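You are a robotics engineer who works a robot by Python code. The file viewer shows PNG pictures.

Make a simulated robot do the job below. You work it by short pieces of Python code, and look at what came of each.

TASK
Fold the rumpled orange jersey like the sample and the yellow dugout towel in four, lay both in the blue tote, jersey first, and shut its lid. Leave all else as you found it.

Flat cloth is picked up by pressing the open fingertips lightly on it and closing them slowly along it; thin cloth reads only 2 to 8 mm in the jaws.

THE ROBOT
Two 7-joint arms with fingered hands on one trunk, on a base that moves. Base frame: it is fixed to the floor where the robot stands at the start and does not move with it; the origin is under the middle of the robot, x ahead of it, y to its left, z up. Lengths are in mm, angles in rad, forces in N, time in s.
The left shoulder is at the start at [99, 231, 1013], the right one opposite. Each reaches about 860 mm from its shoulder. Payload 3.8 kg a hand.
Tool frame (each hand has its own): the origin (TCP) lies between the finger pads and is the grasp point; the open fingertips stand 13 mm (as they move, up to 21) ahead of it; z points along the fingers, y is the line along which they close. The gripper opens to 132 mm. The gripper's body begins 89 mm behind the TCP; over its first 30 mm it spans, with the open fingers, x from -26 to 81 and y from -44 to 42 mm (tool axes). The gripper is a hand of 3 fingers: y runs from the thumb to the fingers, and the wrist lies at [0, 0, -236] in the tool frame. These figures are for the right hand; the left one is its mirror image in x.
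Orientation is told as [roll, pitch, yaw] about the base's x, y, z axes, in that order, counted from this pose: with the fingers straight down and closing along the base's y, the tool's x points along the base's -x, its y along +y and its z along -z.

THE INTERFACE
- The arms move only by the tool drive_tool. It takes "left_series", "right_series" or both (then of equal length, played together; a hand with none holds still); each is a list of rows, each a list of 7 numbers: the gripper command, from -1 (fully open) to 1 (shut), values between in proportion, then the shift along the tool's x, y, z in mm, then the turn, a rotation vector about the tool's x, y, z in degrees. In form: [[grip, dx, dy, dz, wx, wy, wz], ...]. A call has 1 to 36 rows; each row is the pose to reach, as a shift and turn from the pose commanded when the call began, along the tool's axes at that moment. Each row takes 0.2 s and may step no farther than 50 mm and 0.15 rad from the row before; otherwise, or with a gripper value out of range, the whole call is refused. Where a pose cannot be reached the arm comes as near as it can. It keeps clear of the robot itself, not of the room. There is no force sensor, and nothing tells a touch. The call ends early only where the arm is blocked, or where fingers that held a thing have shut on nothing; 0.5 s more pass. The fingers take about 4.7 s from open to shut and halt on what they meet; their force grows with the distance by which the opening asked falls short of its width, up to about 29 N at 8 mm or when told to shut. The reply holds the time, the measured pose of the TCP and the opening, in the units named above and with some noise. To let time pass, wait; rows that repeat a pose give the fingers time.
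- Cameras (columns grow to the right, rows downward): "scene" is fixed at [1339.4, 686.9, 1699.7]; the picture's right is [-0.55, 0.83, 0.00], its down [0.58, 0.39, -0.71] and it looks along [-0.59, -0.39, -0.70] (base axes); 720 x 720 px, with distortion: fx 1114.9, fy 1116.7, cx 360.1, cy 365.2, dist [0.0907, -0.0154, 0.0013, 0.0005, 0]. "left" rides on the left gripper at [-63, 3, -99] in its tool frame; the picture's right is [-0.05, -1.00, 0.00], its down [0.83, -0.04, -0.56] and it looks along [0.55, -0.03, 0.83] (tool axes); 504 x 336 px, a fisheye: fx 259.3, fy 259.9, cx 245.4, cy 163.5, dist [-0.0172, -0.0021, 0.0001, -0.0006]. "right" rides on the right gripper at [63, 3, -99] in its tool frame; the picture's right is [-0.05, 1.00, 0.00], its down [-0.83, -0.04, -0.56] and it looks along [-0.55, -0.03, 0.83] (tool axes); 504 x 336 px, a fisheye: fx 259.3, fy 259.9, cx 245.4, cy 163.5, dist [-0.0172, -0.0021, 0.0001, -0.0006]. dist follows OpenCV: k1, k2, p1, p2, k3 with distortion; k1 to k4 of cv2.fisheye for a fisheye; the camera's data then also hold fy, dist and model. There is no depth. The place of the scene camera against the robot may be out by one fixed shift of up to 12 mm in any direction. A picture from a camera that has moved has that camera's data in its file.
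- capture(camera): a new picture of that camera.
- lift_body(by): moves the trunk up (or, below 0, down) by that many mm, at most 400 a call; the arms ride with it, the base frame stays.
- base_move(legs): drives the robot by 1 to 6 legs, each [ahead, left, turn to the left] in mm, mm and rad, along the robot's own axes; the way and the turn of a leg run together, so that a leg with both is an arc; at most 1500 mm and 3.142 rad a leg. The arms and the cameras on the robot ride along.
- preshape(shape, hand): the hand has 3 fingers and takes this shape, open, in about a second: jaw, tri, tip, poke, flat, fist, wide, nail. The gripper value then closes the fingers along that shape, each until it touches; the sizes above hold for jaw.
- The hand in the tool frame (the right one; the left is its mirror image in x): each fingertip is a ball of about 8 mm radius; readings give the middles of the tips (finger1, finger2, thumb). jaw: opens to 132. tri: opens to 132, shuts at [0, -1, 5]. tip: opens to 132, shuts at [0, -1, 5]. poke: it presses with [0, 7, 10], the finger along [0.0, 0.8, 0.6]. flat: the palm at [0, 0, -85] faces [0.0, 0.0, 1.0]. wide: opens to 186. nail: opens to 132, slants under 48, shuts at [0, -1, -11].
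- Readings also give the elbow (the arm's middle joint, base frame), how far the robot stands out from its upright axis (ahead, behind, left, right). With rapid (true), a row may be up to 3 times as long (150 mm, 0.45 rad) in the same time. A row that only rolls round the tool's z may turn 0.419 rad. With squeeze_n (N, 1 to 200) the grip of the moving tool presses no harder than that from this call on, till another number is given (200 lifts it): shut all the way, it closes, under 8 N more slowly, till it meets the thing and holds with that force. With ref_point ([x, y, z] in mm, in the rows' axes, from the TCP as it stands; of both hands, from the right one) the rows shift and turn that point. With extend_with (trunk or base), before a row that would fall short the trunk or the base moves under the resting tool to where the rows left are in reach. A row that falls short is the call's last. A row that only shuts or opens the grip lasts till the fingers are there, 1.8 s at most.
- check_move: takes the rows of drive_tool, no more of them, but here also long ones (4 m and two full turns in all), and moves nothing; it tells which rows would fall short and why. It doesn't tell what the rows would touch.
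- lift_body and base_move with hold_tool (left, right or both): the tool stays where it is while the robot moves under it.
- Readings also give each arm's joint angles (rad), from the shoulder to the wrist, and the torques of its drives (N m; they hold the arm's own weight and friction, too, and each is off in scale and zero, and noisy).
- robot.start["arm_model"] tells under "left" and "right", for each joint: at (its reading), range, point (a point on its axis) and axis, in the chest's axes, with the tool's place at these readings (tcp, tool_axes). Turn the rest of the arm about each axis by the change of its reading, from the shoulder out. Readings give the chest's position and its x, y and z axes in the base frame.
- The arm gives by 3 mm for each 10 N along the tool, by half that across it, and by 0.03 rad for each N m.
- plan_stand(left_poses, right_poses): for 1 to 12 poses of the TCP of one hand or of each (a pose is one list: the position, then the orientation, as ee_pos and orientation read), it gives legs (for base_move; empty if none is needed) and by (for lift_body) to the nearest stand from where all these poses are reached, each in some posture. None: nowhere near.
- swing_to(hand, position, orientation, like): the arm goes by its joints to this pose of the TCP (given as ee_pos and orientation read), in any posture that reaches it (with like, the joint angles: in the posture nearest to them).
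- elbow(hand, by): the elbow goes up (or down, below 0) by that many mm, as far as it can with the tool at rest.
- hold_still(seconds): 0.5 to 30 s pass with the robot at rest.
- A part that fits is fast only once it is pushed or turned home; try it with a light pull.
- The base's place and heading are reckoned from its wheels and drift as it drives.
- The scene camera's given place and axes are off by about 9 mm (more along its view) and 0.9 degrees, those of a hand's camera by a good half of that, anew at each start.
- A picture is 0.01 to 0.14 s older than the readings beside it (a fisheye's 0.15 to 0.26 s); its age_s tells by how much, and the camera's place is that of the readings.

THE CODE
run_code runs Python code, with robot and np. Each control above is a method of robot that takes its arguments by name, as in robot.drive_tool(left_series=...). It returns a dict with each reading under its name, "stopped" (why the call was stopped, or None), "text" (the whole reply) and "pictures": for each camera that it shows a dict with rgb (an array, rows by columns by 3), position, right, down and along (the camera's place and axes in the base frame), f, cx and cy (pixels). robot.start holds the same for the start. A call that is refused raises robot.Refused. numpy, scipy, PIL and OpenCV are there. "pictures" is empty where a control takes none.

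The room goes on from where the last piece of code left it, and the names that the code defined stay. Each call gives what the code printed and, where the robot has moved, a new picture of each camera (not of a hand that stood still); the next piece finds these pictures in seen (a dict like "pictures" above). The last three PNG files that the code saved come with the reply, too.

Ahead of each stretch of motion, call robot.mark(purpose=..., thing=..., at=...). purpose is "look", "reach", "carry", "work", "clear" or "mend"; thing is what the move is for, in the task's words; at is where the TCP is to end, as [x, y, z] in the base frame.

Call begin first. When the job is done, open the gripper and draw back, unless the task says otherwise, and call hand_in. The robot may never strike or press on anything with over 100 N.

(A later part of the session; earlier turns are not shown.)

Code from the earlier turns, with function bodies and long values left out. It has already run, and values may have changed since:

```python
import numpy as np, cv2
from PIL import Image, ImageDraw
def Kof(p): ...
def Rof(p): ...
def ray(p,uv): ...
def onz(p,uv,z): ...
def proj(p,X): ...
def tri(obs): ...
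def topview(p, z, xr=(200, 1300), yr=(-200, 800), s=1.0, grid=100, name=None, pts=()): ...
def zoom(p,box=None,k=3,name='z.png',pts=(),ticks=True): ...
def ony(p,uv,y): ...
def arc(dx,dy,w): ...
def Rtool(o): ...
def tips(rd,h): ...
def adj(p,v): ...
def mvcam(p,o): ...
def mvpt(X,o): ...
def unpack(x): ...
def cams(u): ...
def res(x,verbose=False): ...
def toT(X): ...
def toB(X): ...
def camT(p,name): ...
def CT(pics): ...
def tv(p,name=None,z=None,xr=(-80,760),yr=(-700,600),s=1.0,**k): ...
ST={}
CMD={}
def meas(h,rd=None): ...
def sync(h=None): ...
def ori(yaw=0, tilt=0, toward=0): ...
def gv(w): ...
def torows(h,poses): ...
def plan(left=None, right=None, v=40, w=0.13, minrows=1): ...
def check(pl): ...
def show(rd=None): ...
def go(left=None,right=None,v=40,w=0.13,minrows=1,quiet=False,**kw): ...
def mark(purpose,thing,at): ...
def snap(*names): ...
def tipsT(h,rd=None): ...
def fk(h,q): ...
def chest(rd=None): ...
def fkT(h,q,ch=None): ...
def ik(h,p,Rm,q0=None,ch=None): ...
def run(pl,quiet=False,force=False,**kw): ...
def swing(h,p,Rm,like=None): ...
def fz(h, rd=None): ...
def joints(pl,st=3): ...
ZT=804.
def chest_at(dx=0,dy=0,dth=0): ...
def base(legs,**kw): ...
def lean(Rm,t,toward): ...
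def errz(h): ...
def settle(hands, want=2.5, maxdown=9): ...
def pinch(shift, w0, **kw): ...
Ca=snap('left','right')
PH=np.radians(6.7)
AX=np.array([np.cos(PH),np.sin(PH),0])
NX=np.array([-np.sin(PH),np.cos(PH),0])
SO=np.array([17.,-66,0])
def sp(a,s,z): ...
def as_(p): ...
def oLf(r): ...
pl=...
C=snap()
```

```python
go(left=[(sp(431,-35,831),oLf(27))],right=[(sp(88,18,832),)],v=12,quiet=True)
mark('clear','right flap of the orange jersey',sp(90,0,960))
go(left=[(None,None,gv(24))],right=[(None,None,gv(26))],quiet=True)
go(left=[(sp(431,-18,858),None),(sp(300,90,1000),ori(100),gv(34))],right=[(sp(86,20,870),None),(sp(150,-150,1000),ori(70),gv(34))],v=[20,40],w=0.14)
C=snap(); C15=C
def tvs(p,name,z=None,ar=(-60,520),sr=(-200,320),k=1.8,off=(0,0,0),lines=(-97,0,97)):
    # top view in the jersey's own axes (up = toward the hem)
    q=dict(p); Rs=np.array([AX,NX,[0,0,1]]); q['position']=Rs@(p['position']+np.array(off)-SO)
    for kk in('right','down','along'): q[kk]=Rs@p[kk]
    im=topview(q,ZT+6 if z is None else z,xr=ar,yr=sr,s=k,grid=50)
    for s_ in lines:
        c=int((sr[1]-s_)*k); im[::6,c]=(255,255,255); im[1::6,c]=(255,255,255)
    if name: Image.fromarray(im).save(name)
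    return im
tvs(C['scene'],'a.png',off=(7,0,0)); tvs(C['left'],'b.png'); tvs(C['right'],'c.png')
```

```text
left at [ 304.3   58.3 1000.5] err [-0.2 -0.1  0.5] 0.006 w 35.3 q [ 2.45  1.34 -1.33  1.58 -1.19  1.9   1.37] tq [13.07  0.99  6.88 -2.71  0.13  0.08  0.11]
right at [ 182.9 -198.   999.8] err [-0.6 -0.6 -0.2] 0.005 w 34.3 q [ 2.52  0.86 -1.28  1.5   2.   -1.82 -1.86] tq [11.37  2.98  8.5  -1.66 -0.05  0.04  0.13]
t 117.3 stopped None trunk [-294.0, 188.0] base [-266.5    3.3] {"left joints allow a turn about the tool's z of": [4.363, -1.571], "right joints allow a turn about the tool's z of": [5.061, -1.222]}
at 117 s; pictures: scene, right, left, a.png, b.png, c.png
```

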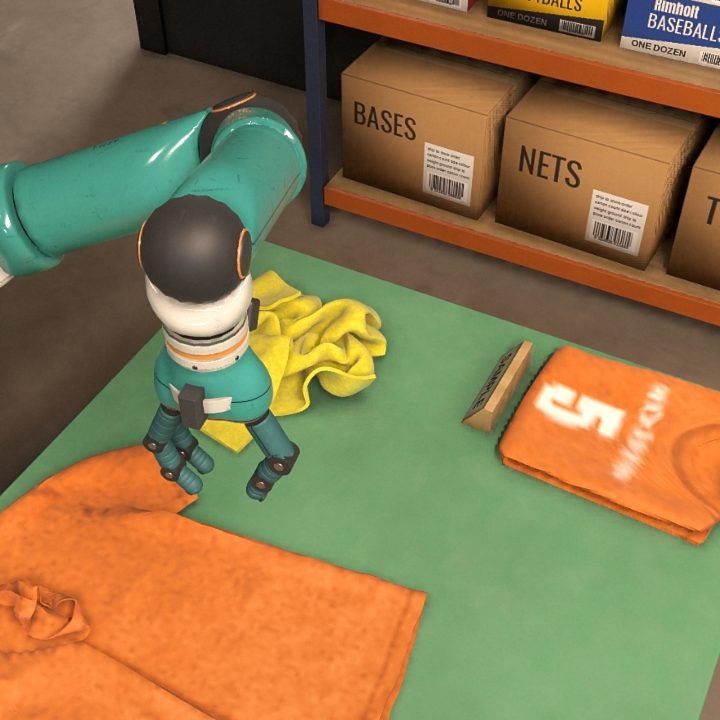

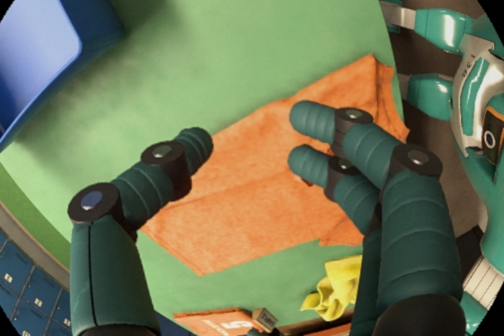

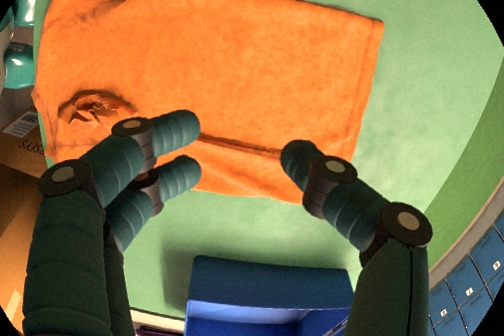

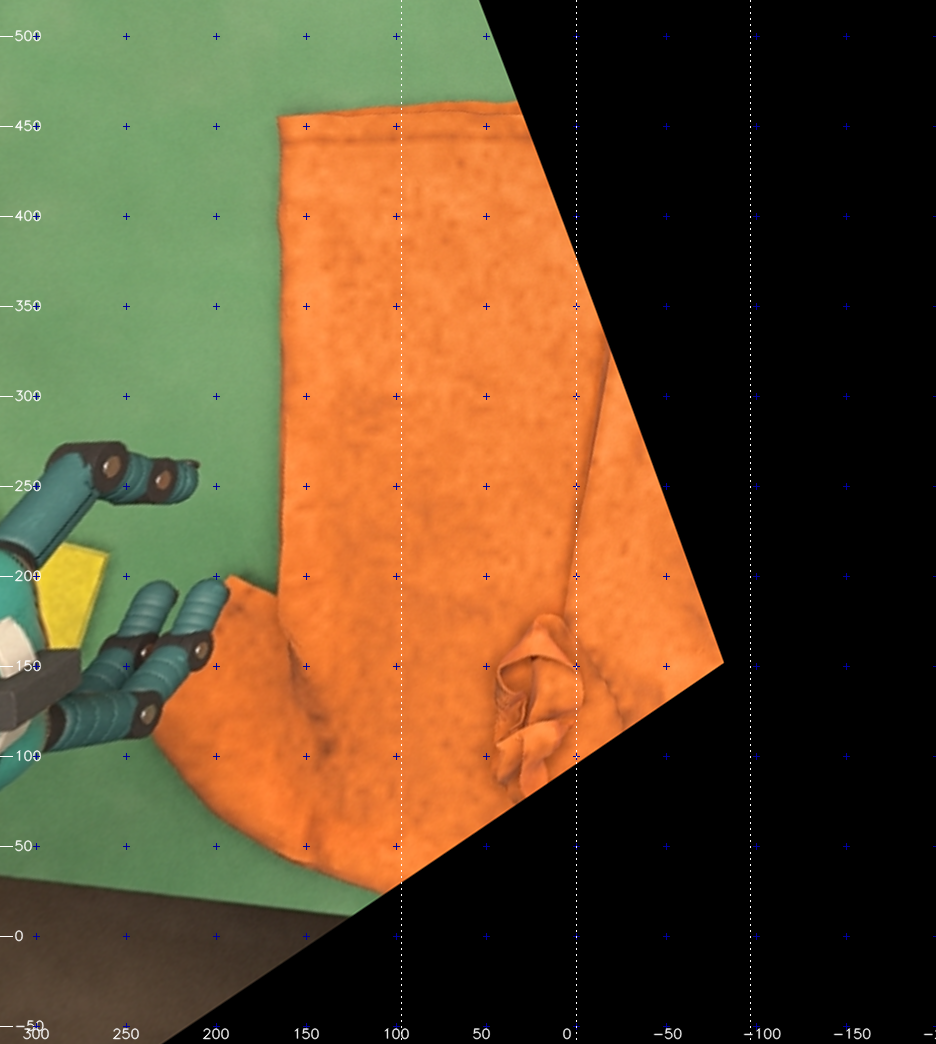

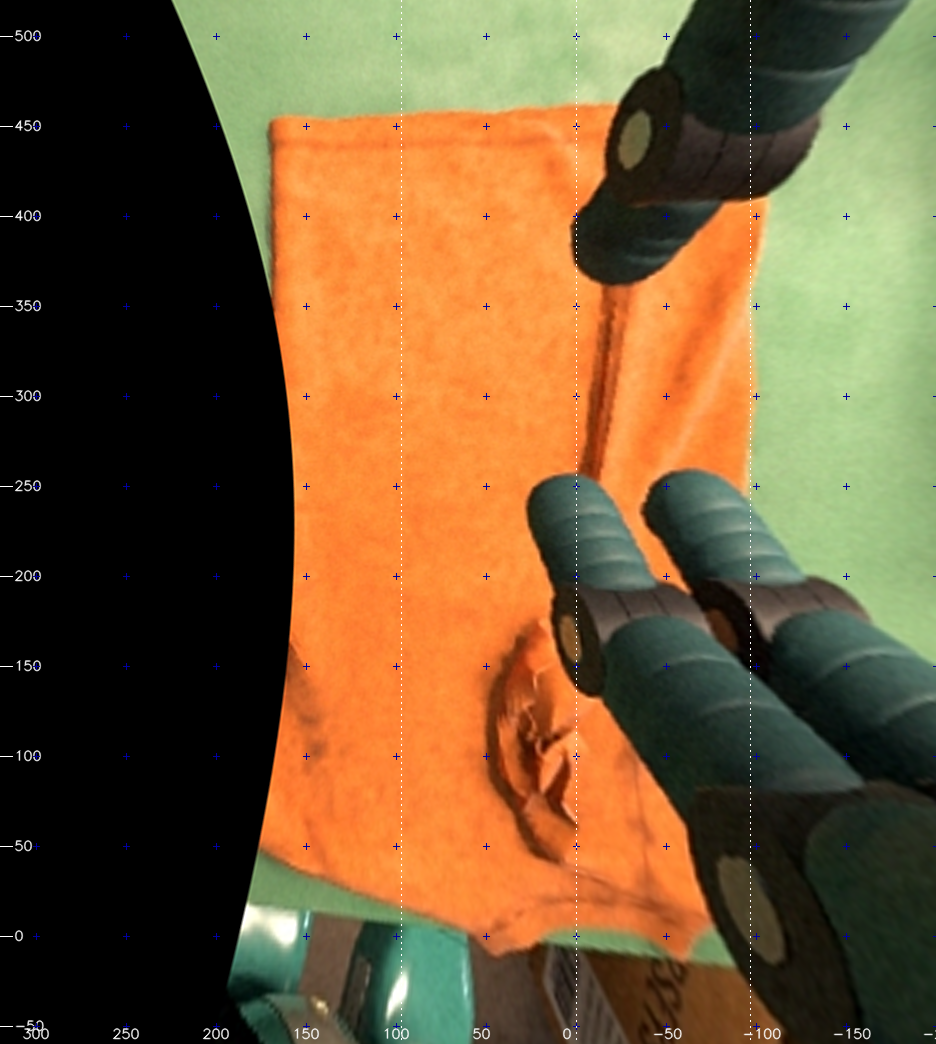

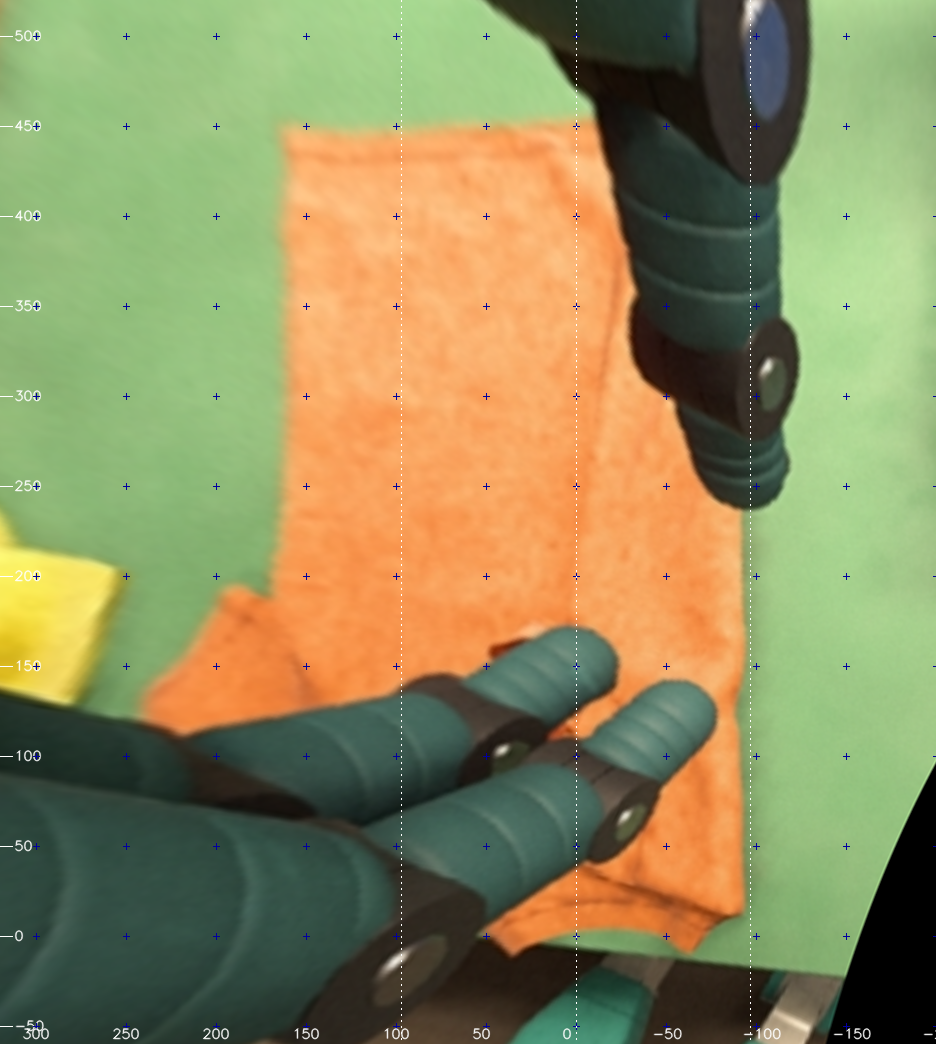

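```python
mark('reach','left side of the orange jersey (hem and sleeve)',sp(425,158,880))
base([[0,0,0.55]])
oR=lean(ori(6.7,15,6.7),4,96.7); oL=ori(45)
go(right=[(sp(415,158,885),oR,gv(36))],left=[(sp(106,216,885),oL,gv(34))],w=0.145)
C=snap(); C16=C
tvs(C['right'],'a.png',ar=(300,520),sr=(-150,260),k=2.6,z=ZT+4); tvs(C['left'],'b.png',ar=(-30,260),sr=(-100,320),k=2.6,z=ZT+4); zoom(C['scene'],(0,540,160,700),6,'c.png')
```

```text
left at [193.4 344.9 999.6] err [0. 0. 0.] 0.0 w 35.3 q [ 2.45  1.34 -1.33  1.58 -1.19  1.9   1.37] tq [13.36  1.25  6.65 -2.87  0.03  0.11 -0.04]
right at [220.8  63.  999.9] err [0. 0. 0.] 0.0 w 34.3 q [ 2.52  0.86 -1.29  1.5   2.   -1.82 -1.85] tq [11.06  2.8   8.86 -1.66  0.04  0.16  0.07]
t 119.3 stopped None trunk [-293.0, 188.0] base [-271.1    0.9] {}
heading T 0.201
left at [ 96.3 161.2 884.6] err [-0.7  0.3 -0.4] 0.005 w 35.3 q [ 2.28  1.08 -1.21  2.16 -1.22  1.64  0.63] tq [13.02  3.78  6.58 -2.59  0.14 -0.13 -0.02]
right at [410.6 140.1 884.8] err [-0.1  0.7 -0.2] 0.003 w 35.6 q [ 2.38  0.55 -1.51  0.89  1.7  -1.42 -0.62] tq [14.29  5.05  6.67 -1.6  -0.16  0.43  0.11]
t 122.1 stopped None trunk [-293.0, 188.0] base [-271.2    1. ] {"left joints allow a turn about the tool's z of": [3.665, -2.443], "right joints allow a turn about the tool's z of": [3.665, -2.269]}
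at 122 s; pictures: scene, right, left, a.png, b.png, c.png
```

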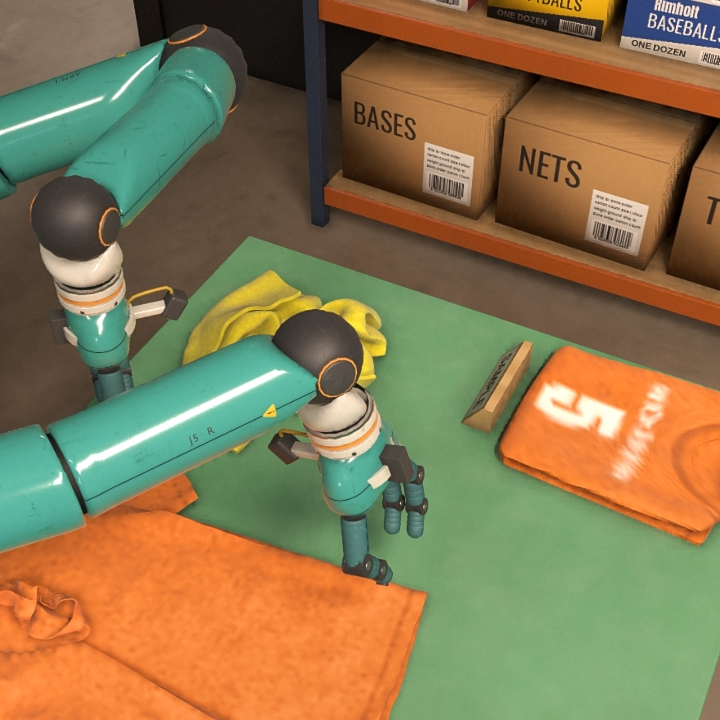

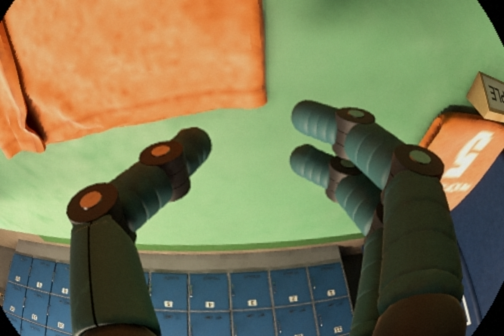

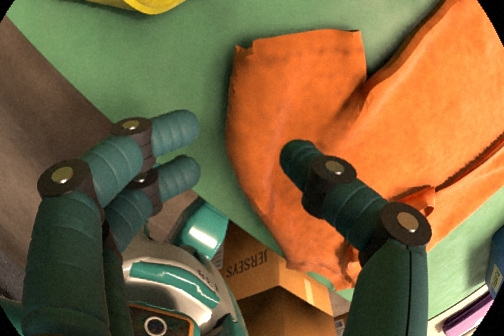

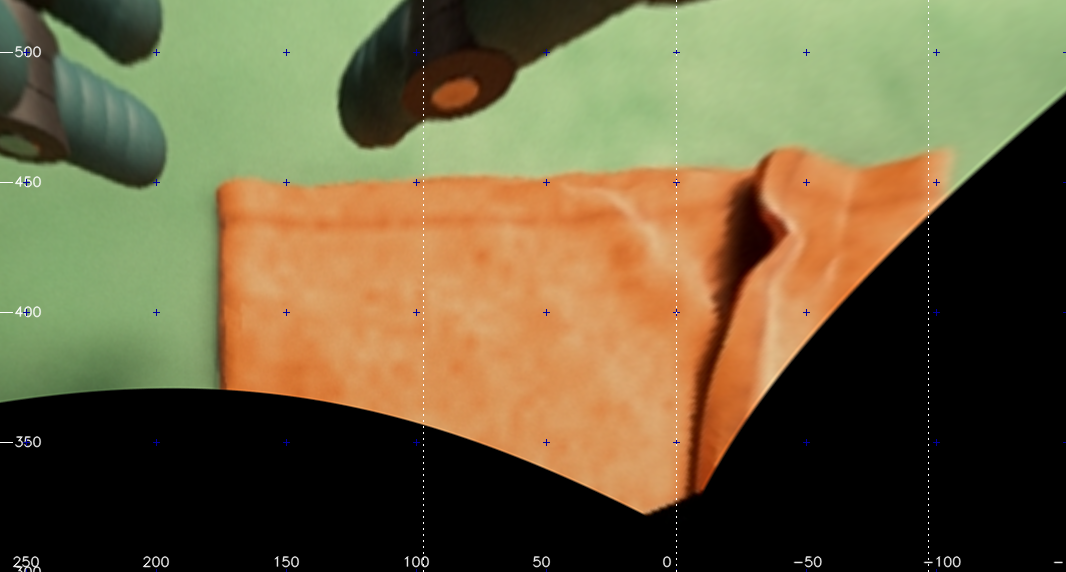

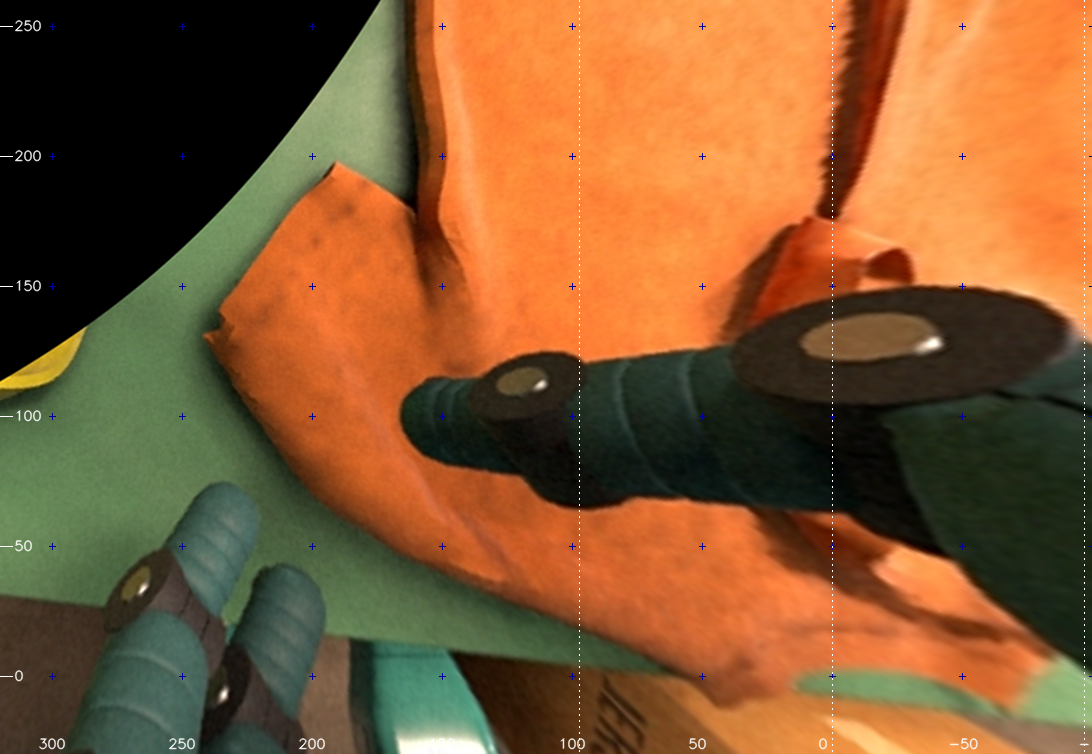

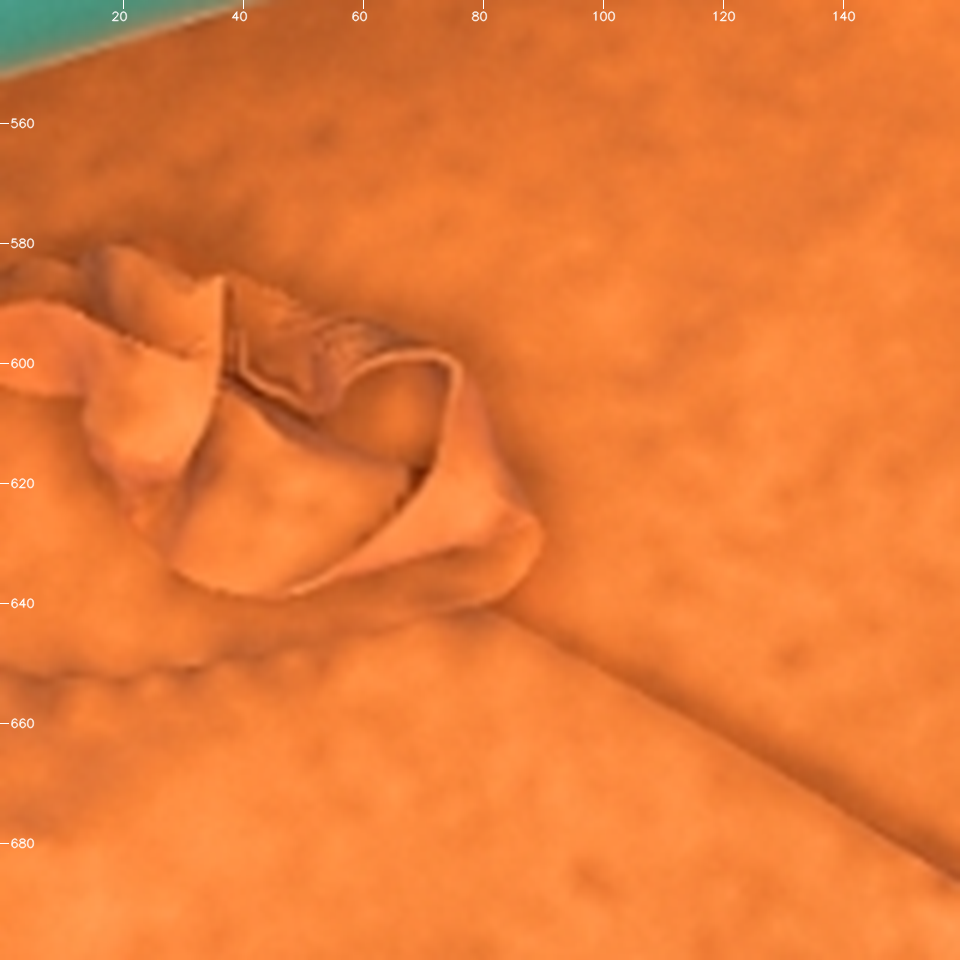

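```python
def stroke_pose(th,d,dz,yaw=6.7):
    # thumb ball stays at th; the finger balls stand d from it, dz higher
    rho=np.degrees(np.arcsin(dz/d)); Rm=lean(ori(yaw),rho,yaw+90)
    return th+Rm[:,1]*d/2-Rm[:,2]*4.8,Rm
th=sp(128,-27,816.5)
p,Rm=stroke_pose(th,29,6)
mark('work','orange jersey: smooth the curled sleeve cuff',p)
go(right=[(p+[20,0,60],Rm,gv(12)),(p+[0,0,22],),(p,)],v=[42,25,10],quiet=True)
settle(['right'],want=1.5,maxdown=5); th[2]+=CMD['right'][0][2]-p[2]
Ca=snap('right')
pl={'right':[(*stroke_pose(th,w+17,6),gv(w)) for w in np.arange(17,93,5.)]}
run(pl)
C=snap('right','scene')
Image.fromarray(np.vstack([zoom(Ca['right'],(60,20,440,280),2.2,None),zoom(C['right'],(60,20,440,280),2.2,None)])).save('a.png'); zoom(C['scene'],(0,480,220,700),4,'b.png')
```

```text
give {'right': 0.1} z {'right': np.float64(824.2)}
give {'right': 0.8} z {'right': np.float64(821.8)}
left at [ 96.4 161.6 884.9] err [-0.7  0.7 -0.1] 0.002 w 35.3 q [ 2.28  1.09 -1.21  2.16 -1.22  1.64  0.63] tq [12.75  3.61  6.39 -2.42  0.05 -0.03  0.04]
right at [140.5 -23.7 821.9] err [-0.5  0.4  0. ] 0.004 w 90.8 q [ 2.33  1.2  -1.52  2.25  1.82 -1.35  0.04] tq [ 9.01  1.4   8.61 -1.6   0.    0.22  0.08]
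t 129.7 stopped None trunk [-293.0, 188.0] base [-271.2    1. ] {"right joints allow a turn about the tool's z of": [2.967, -2.967]}
at 130 s; pictures: scene, right, a.png, b.png
```

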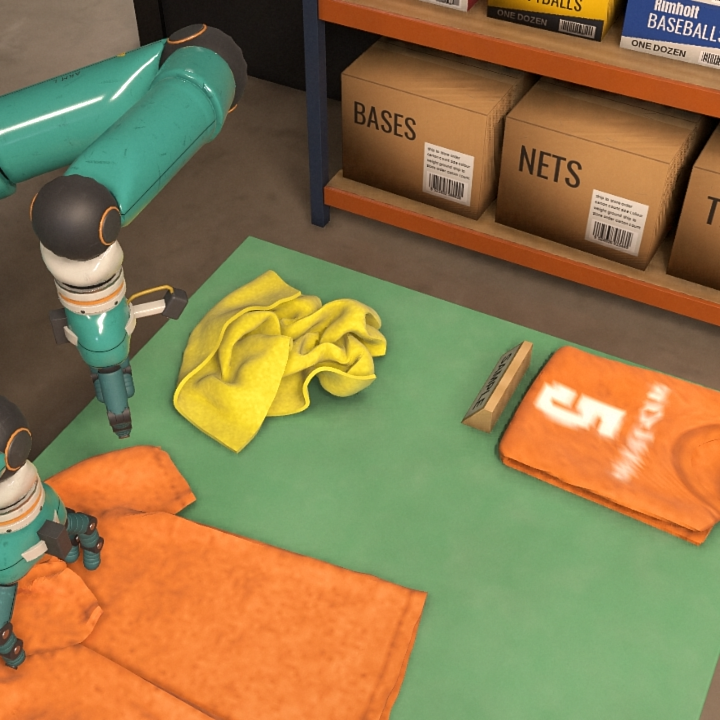

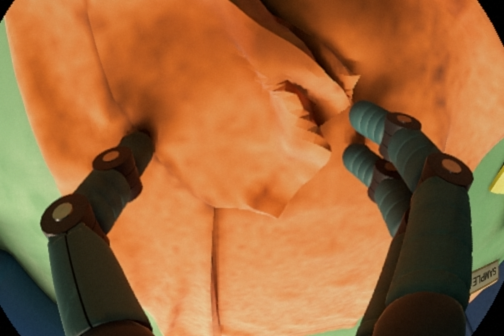

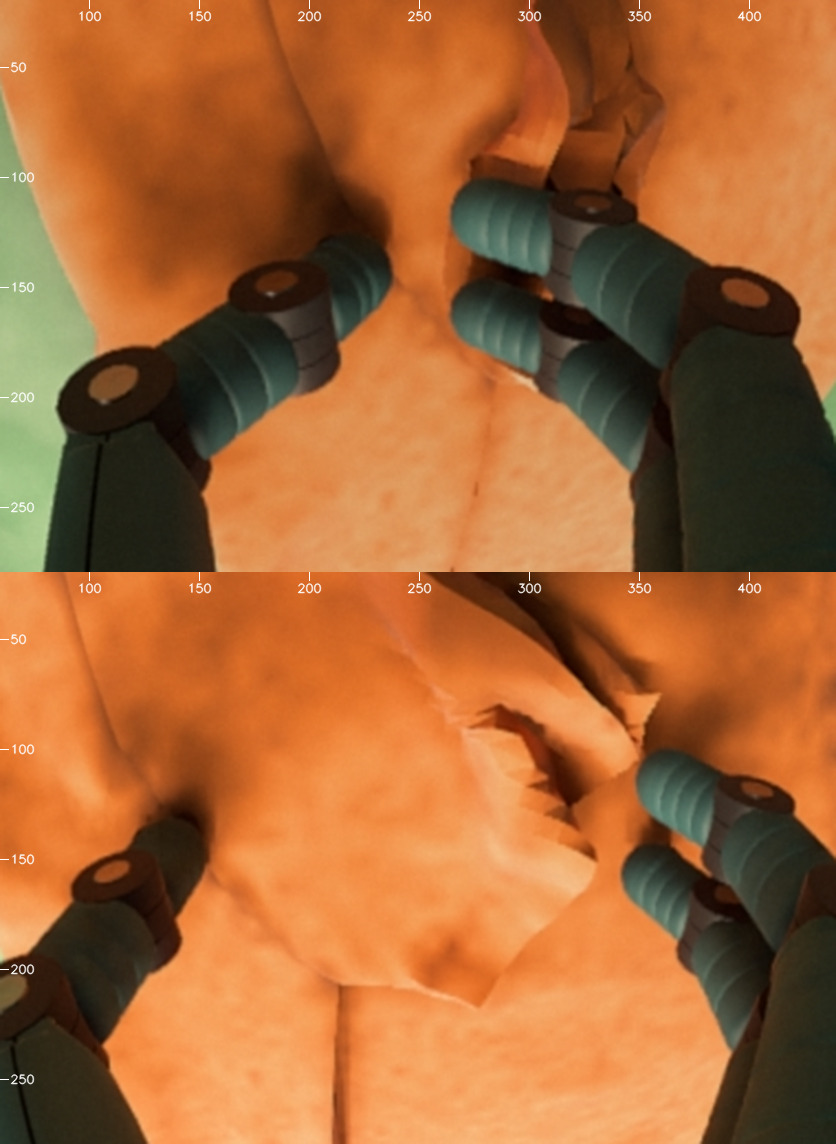

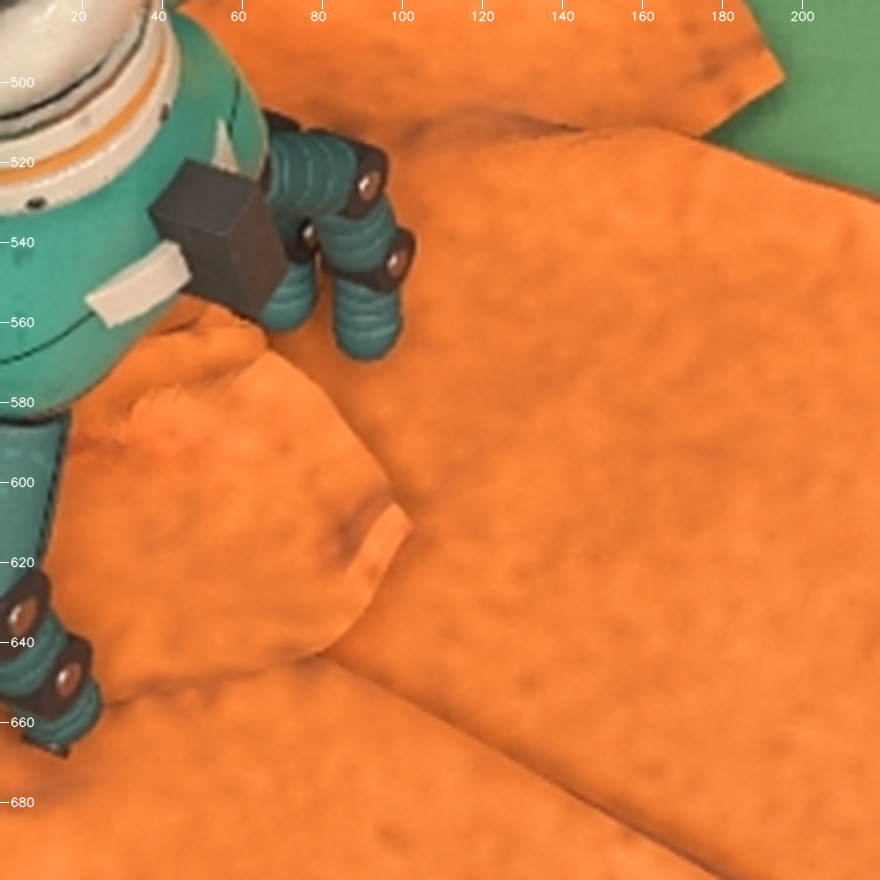

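```python
oR=lean(ori(6.7,15,6.7),4,96.7); oL=ori(41)
pR=sp(420,165.5,819); pL=sp(106,216.5,816)
mark('reach','left side of the orange jersey (hem and sleeve)',pR)
go(right=[(CMD['right'][0]+[0,0,40],None,gv(36)),(pR+[-10,0,40],oR),(pR,)],left=[(None,None,gv(32)),(pL+[0,0,30],oL),(pL,)],v=[25,42,14],quiet=True)
settle(['left','right'])
Ca=snap('left','right')
Image.fromarray(np.vstack([zoom(Ca['left'],(60,40,440,260),2.5,None),zoom(Ca['right'],(60,40,440,260),2.5,None)])).save('a.png'); show()
```

```text
give {'left': 0.2, 'right': 0.6} z {'left': np.float64(816.0), 'right': np.float64(819.0)}
give {'left': 2.9, 'right': 3.2} z {'left': np.float64(812.7), 'right': np.float64(816.1)}
left at [ 97.2 161.7 815.6] err [0.2 0.3 2.9] 0.01 w 31.4 q [ 2.14  1.07 -1.28  2.23 -1.4   1.54  0.6 ] tq [10.49  2.93  4.84 -1.03  0.28 -0.06  0.01]
right at [414.5 148.1 819.3] err [-0.3  0.7  3.2] 0.002 w 36.0 q [ 2.3   0.51 -1.57  0.89  1.67 -1.31 -0.6 ] tq [11.96  3.12  5.95 -0.94  0.16 -0.05  0.12]
t 134.3 stopped None trunk [-293.0, 188.0] base [-271.2    1. ] {"left joints allow a turn about the tool's z of": [3.491, -2.443], "right joints allow a turn about the tool's z of": [3.665, -2.269]}
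at 134 s; pictures: scene, right, left, a.png
```

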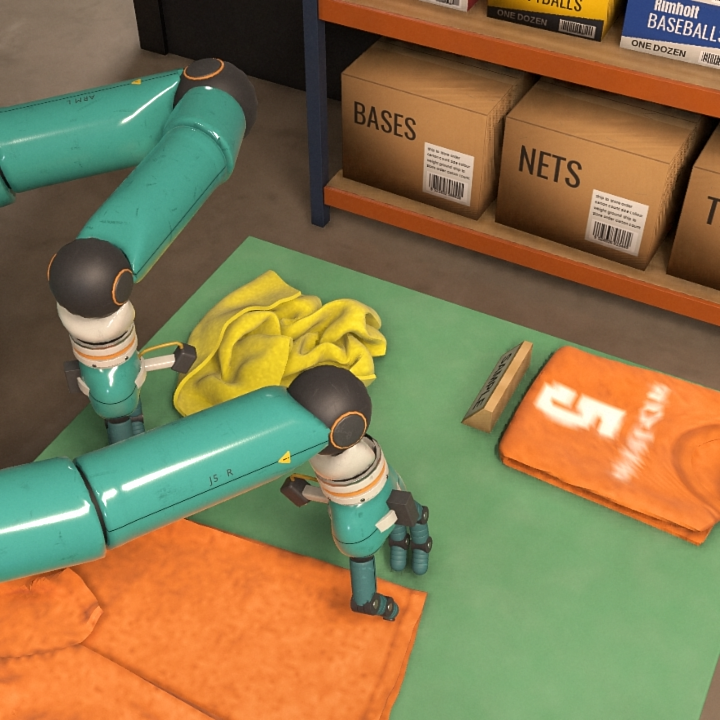

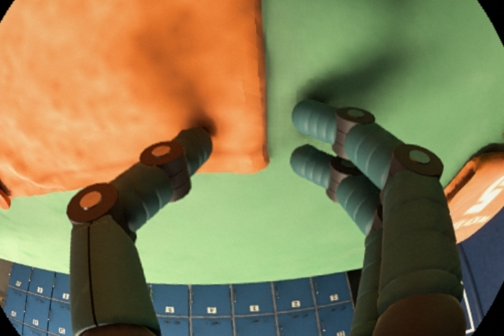

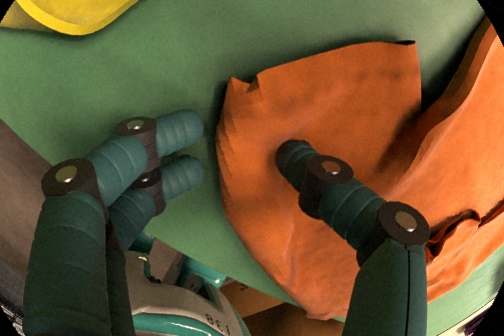

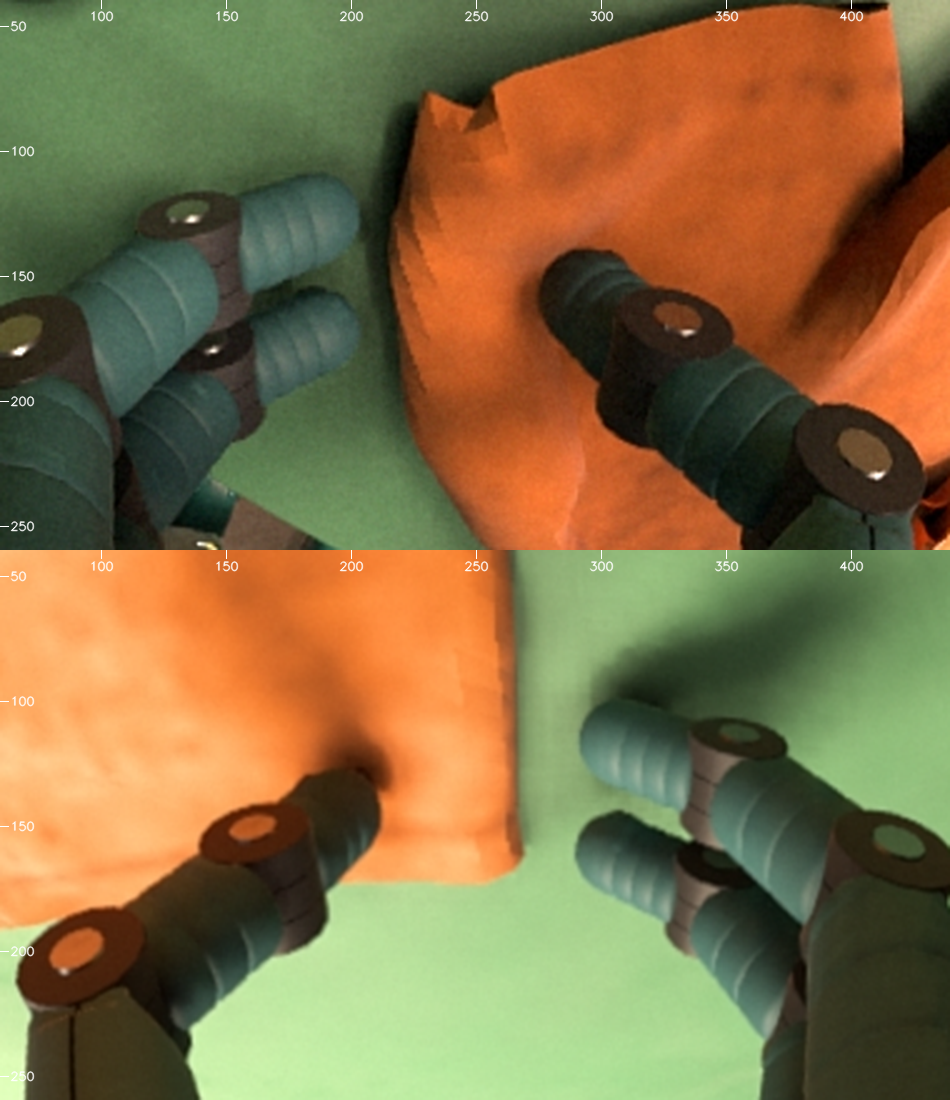

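```python
pinch({'right':-15*NX+[0,0,1.0],'left':13*(0.56*AX-0.83*NX)},34)
Ca=snap('left','right')
Image.fromarray(np.vstack([zoom(Ca['left'],(60,40,440,260),2.5,None),zoom(Ca['right'],(60,40,440,260),2.5,None)])).save('a.png')
print(as_(CMD['left'][0]),as_(CMD['right'][0]))
```

```text
left at [104.8 151.7 815.4] err [-0.7  0.2  2.7] 0.009 w 0.0 q [ 2.14  1.03 -1.28  2.19 -1.4   1.55  0.6 ] tq [11.05  3.02  4.66 -0.8   0.25 -0.05  0.06]
right at [415.9 132.4 817.8] err [-0.7 -0.   0.7] 0.005 w 0.0 q [ 2.29  0.56 -1.57  0.95  1.67 -1.3  -0.59] tq [13.34  3.66  6.3  -1.23 -0.19  0.2   0.1 ]
t 137.1 stopped None trunk [-293.0, 188.0] base [-271.2    0.9] {"left joints allow a turn about the tool's z of": [3.491, -2.443], "right joints allow a turn about the tool's z of": [3.665, -2.269]}
right [[12.0, -2.3, 1.4], [-11.4, -2.4, 2.8], [-0.5, 3.0, 1.4]]
left [[-11.3, 4.5, 5.2], [11.9, 5.2, 3.9], [-0.4, -6.7, 2.9]]
(113.3, 205.7) (420.0, 150.5)
at 137 s; pictures: scene, right, left, a.png
```

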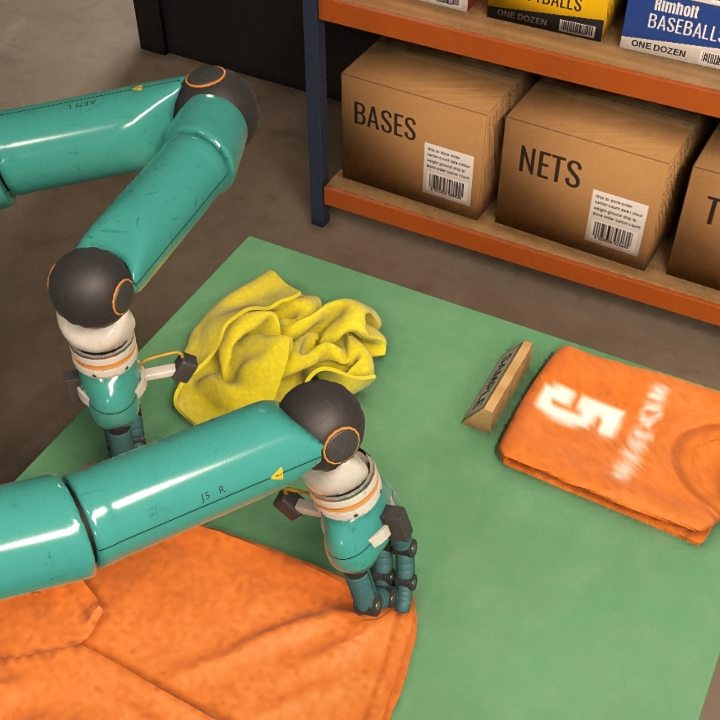

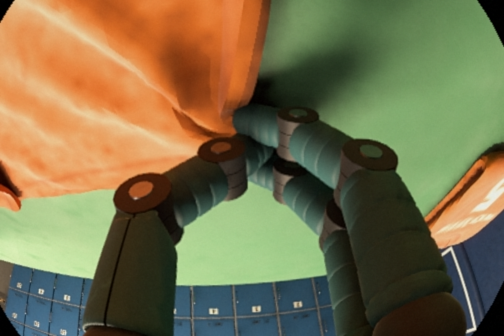

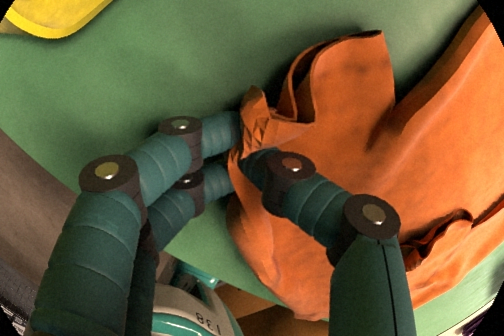

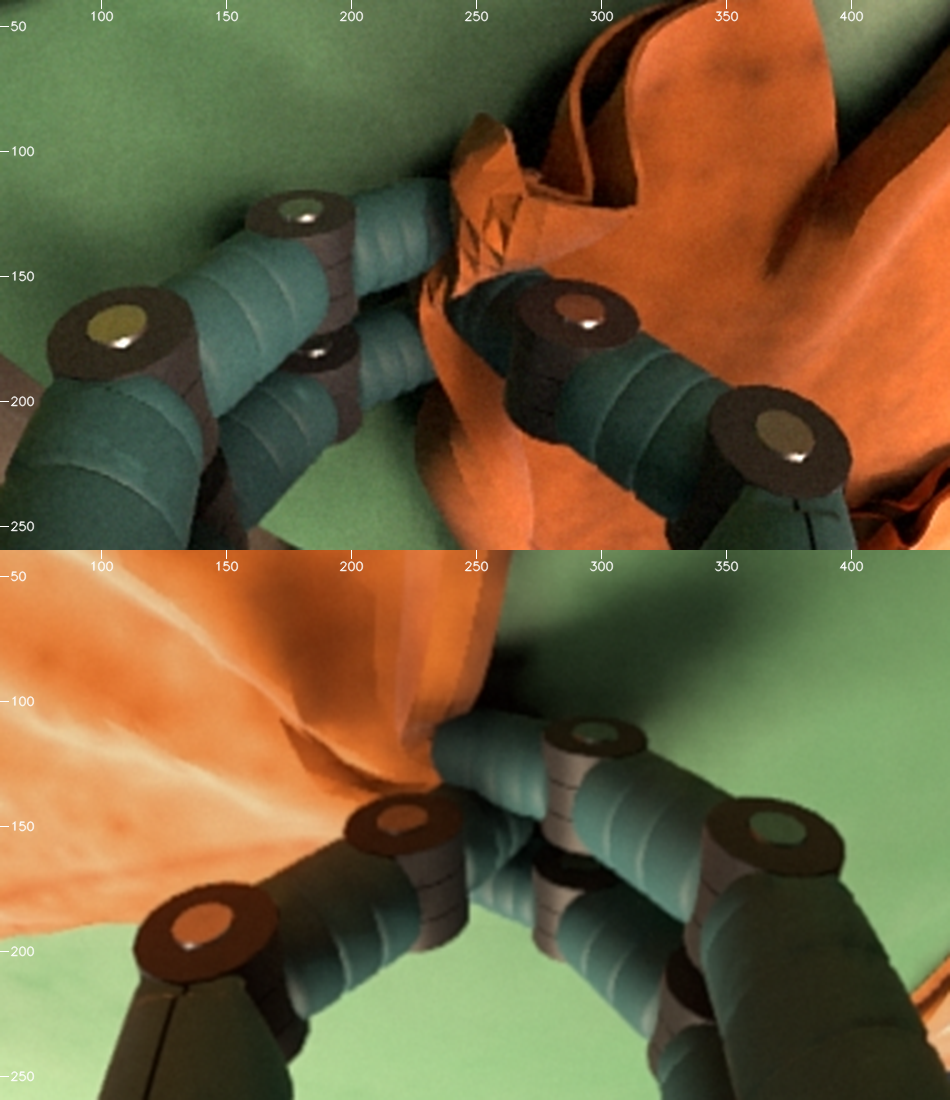

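```python
mark('work','orange jersey: fold the left side in',sp(100,-22,838))
go(right=[(sp(420,152,838),)],left=[(sp(106,210,842),)],v=12)
Ca=snap('right','scene')
zoom(Ca['right'],(100,40,400,260),3.5,'a.png'); zoom(Ca['scene'],(280,520,460,700),5,'b.png'); print(ST['r']['right_fingertips'])
```

```text
left at [ 97.8 155.1 841.8] err [-0.   0.2 -0.2] 0.006 w 0.0 q [ 2.2   1.05 -1.26  2.2  -1.32  1.57  0.6 ] tq [12.93  3.35  6.86 -1.98  0.07  0.1  -0.01]
right at [415.9 134.9 837.9] err [-0.5  1.  -0.1] 0.004 w 0.0 q [ 2.32  0.56 -1.55  0.93  1.68 -1.34 -0.6 ] tq [14.39  4.08  7.67 -1.45 -0.09  0.36  0.08]
t 138.5 stopped None trunk [-293.0, 188.0] base [-271.2    1. ] {"left joints allow a turn about the tool's z of": [3.665, -2.443], "right joints allow a turn about the tool's z of": [3.665, -2.269]}
[[12.0, -1.7, 2.9], [-12.0, -1.9, 4.3], [-0.1, 2.3, 2.5]]
at 138 s; pictures: scene, right, left, a.png, b.png
```

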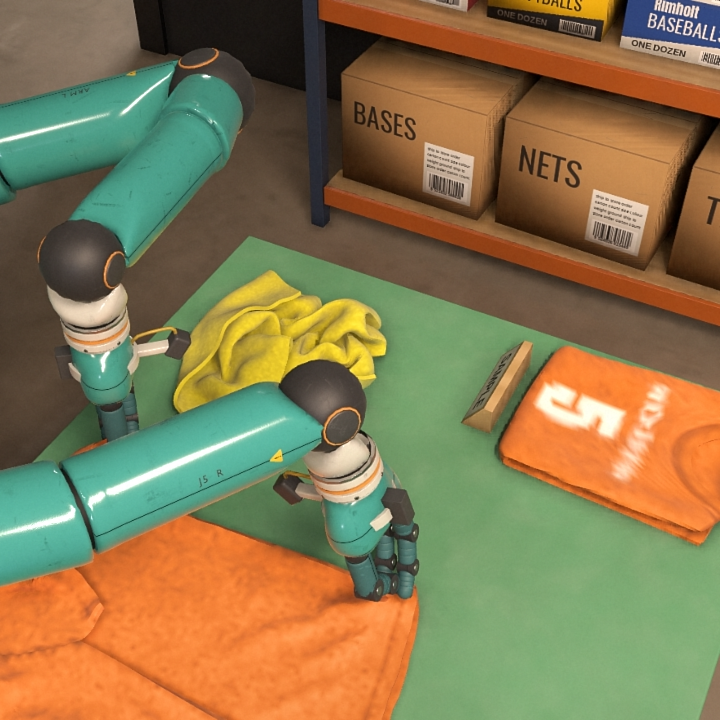

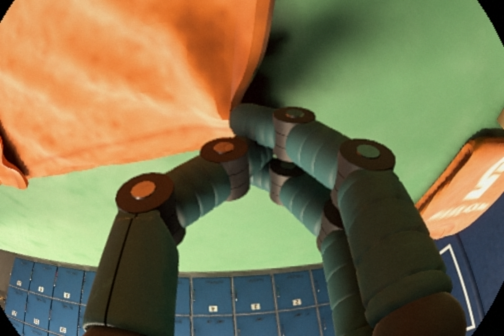

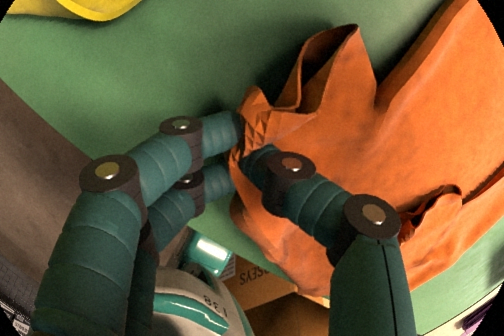

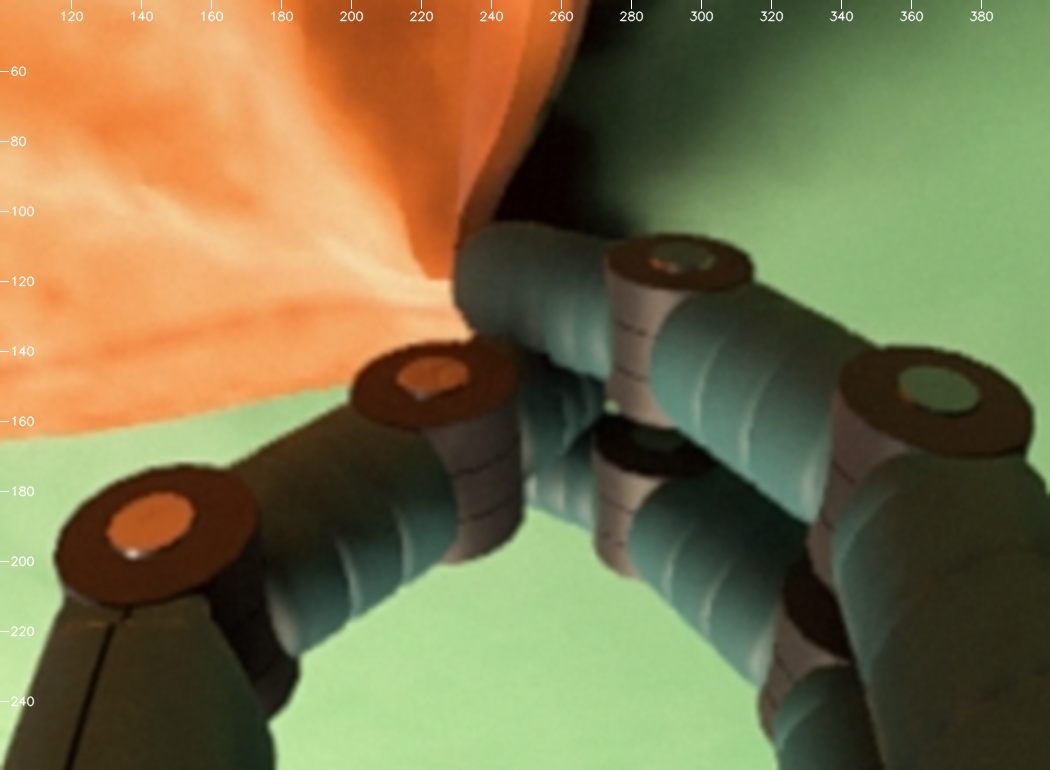

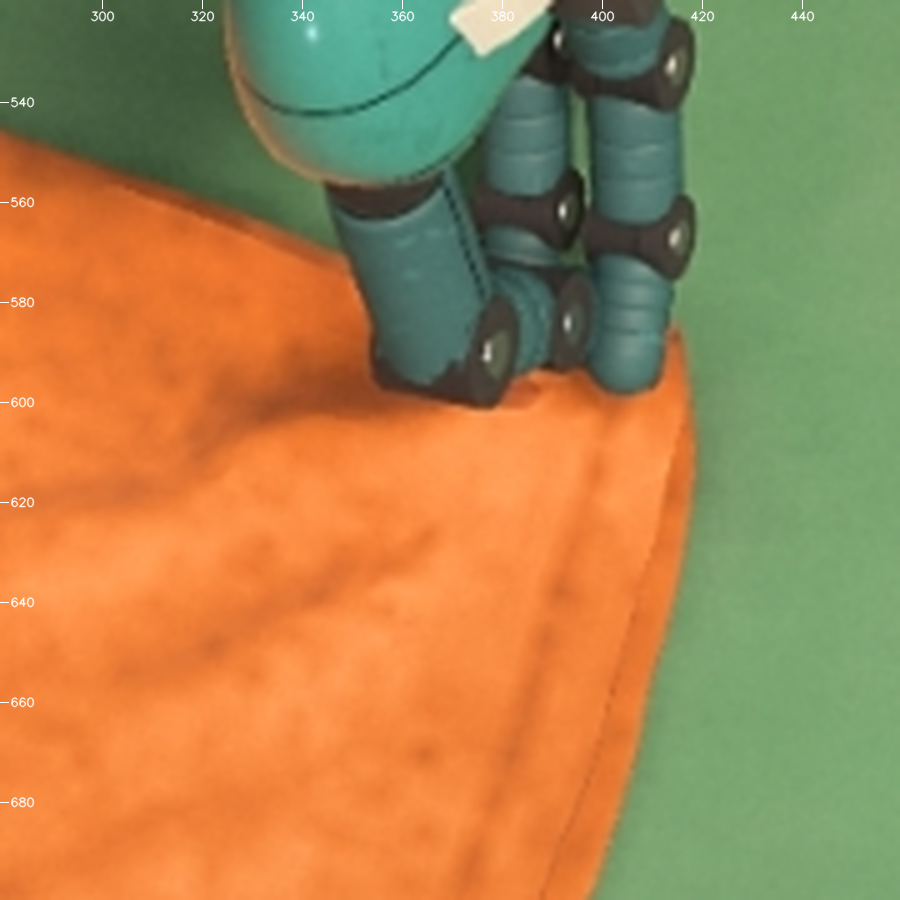

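```python
def oRf(r): return lean(ori(6.7,15,6.7),r,96.7)
pl=plan(right=[(sp(420,140,858),oRf(6)),(sp(420,97,872),oRf(13)),(sp(420,55,856),oRf(21)),(sp(420,40,835),oRf(25))],
        left=[(sp(101,186,885),ori(30)),(sp(100,90,922),ori(7,8,-83)),(sp(100,5,888),ori(-16,14,-83)),(sp(100,-22,841),ori(-27,15,-83))],v=[25,28,28,20])
run(pl)
C=snap(); C17=C
tvs(C['scene'],'a.png',off=(7,0,0),sr=(-100,220),k=2.2,z=811); zoom(C['left'],None,2,'b.png'); zoom(C['right'],None,2,'c.png')
```

```text
left at [118.1 -76.1 840.4] err [-0.8  0.1 -0.6] 0.006 w 0.0 q [ 2.21  0.47 -1.2   1.83 -1.51  1.42 -0.38] tq [14.14  4.57  7.63 -0.86 -0.02 -0.44  0.02]
right at [429.4  23.5 835.1] err [-0.1  0.7  0.1] 0.003 w 0.0 q [ 2.1   1.06 -1.38  1.35  1.8  -1.07 -0.7 ] tq [12.69  3.28  9.86 -1.08  0.03  0.64  0.14]
t 141.3 stopped None trunk [-293.0, 188.0] base [-271.2    0.9] {"left joints allow a turn about the tool's z of": [2.618, -3.84], "right joints allow a turn about the tool's z of": [4.189, -2.269]}
at 141 s; pictures: scene, right, left, a.png, b.png, c.png
```

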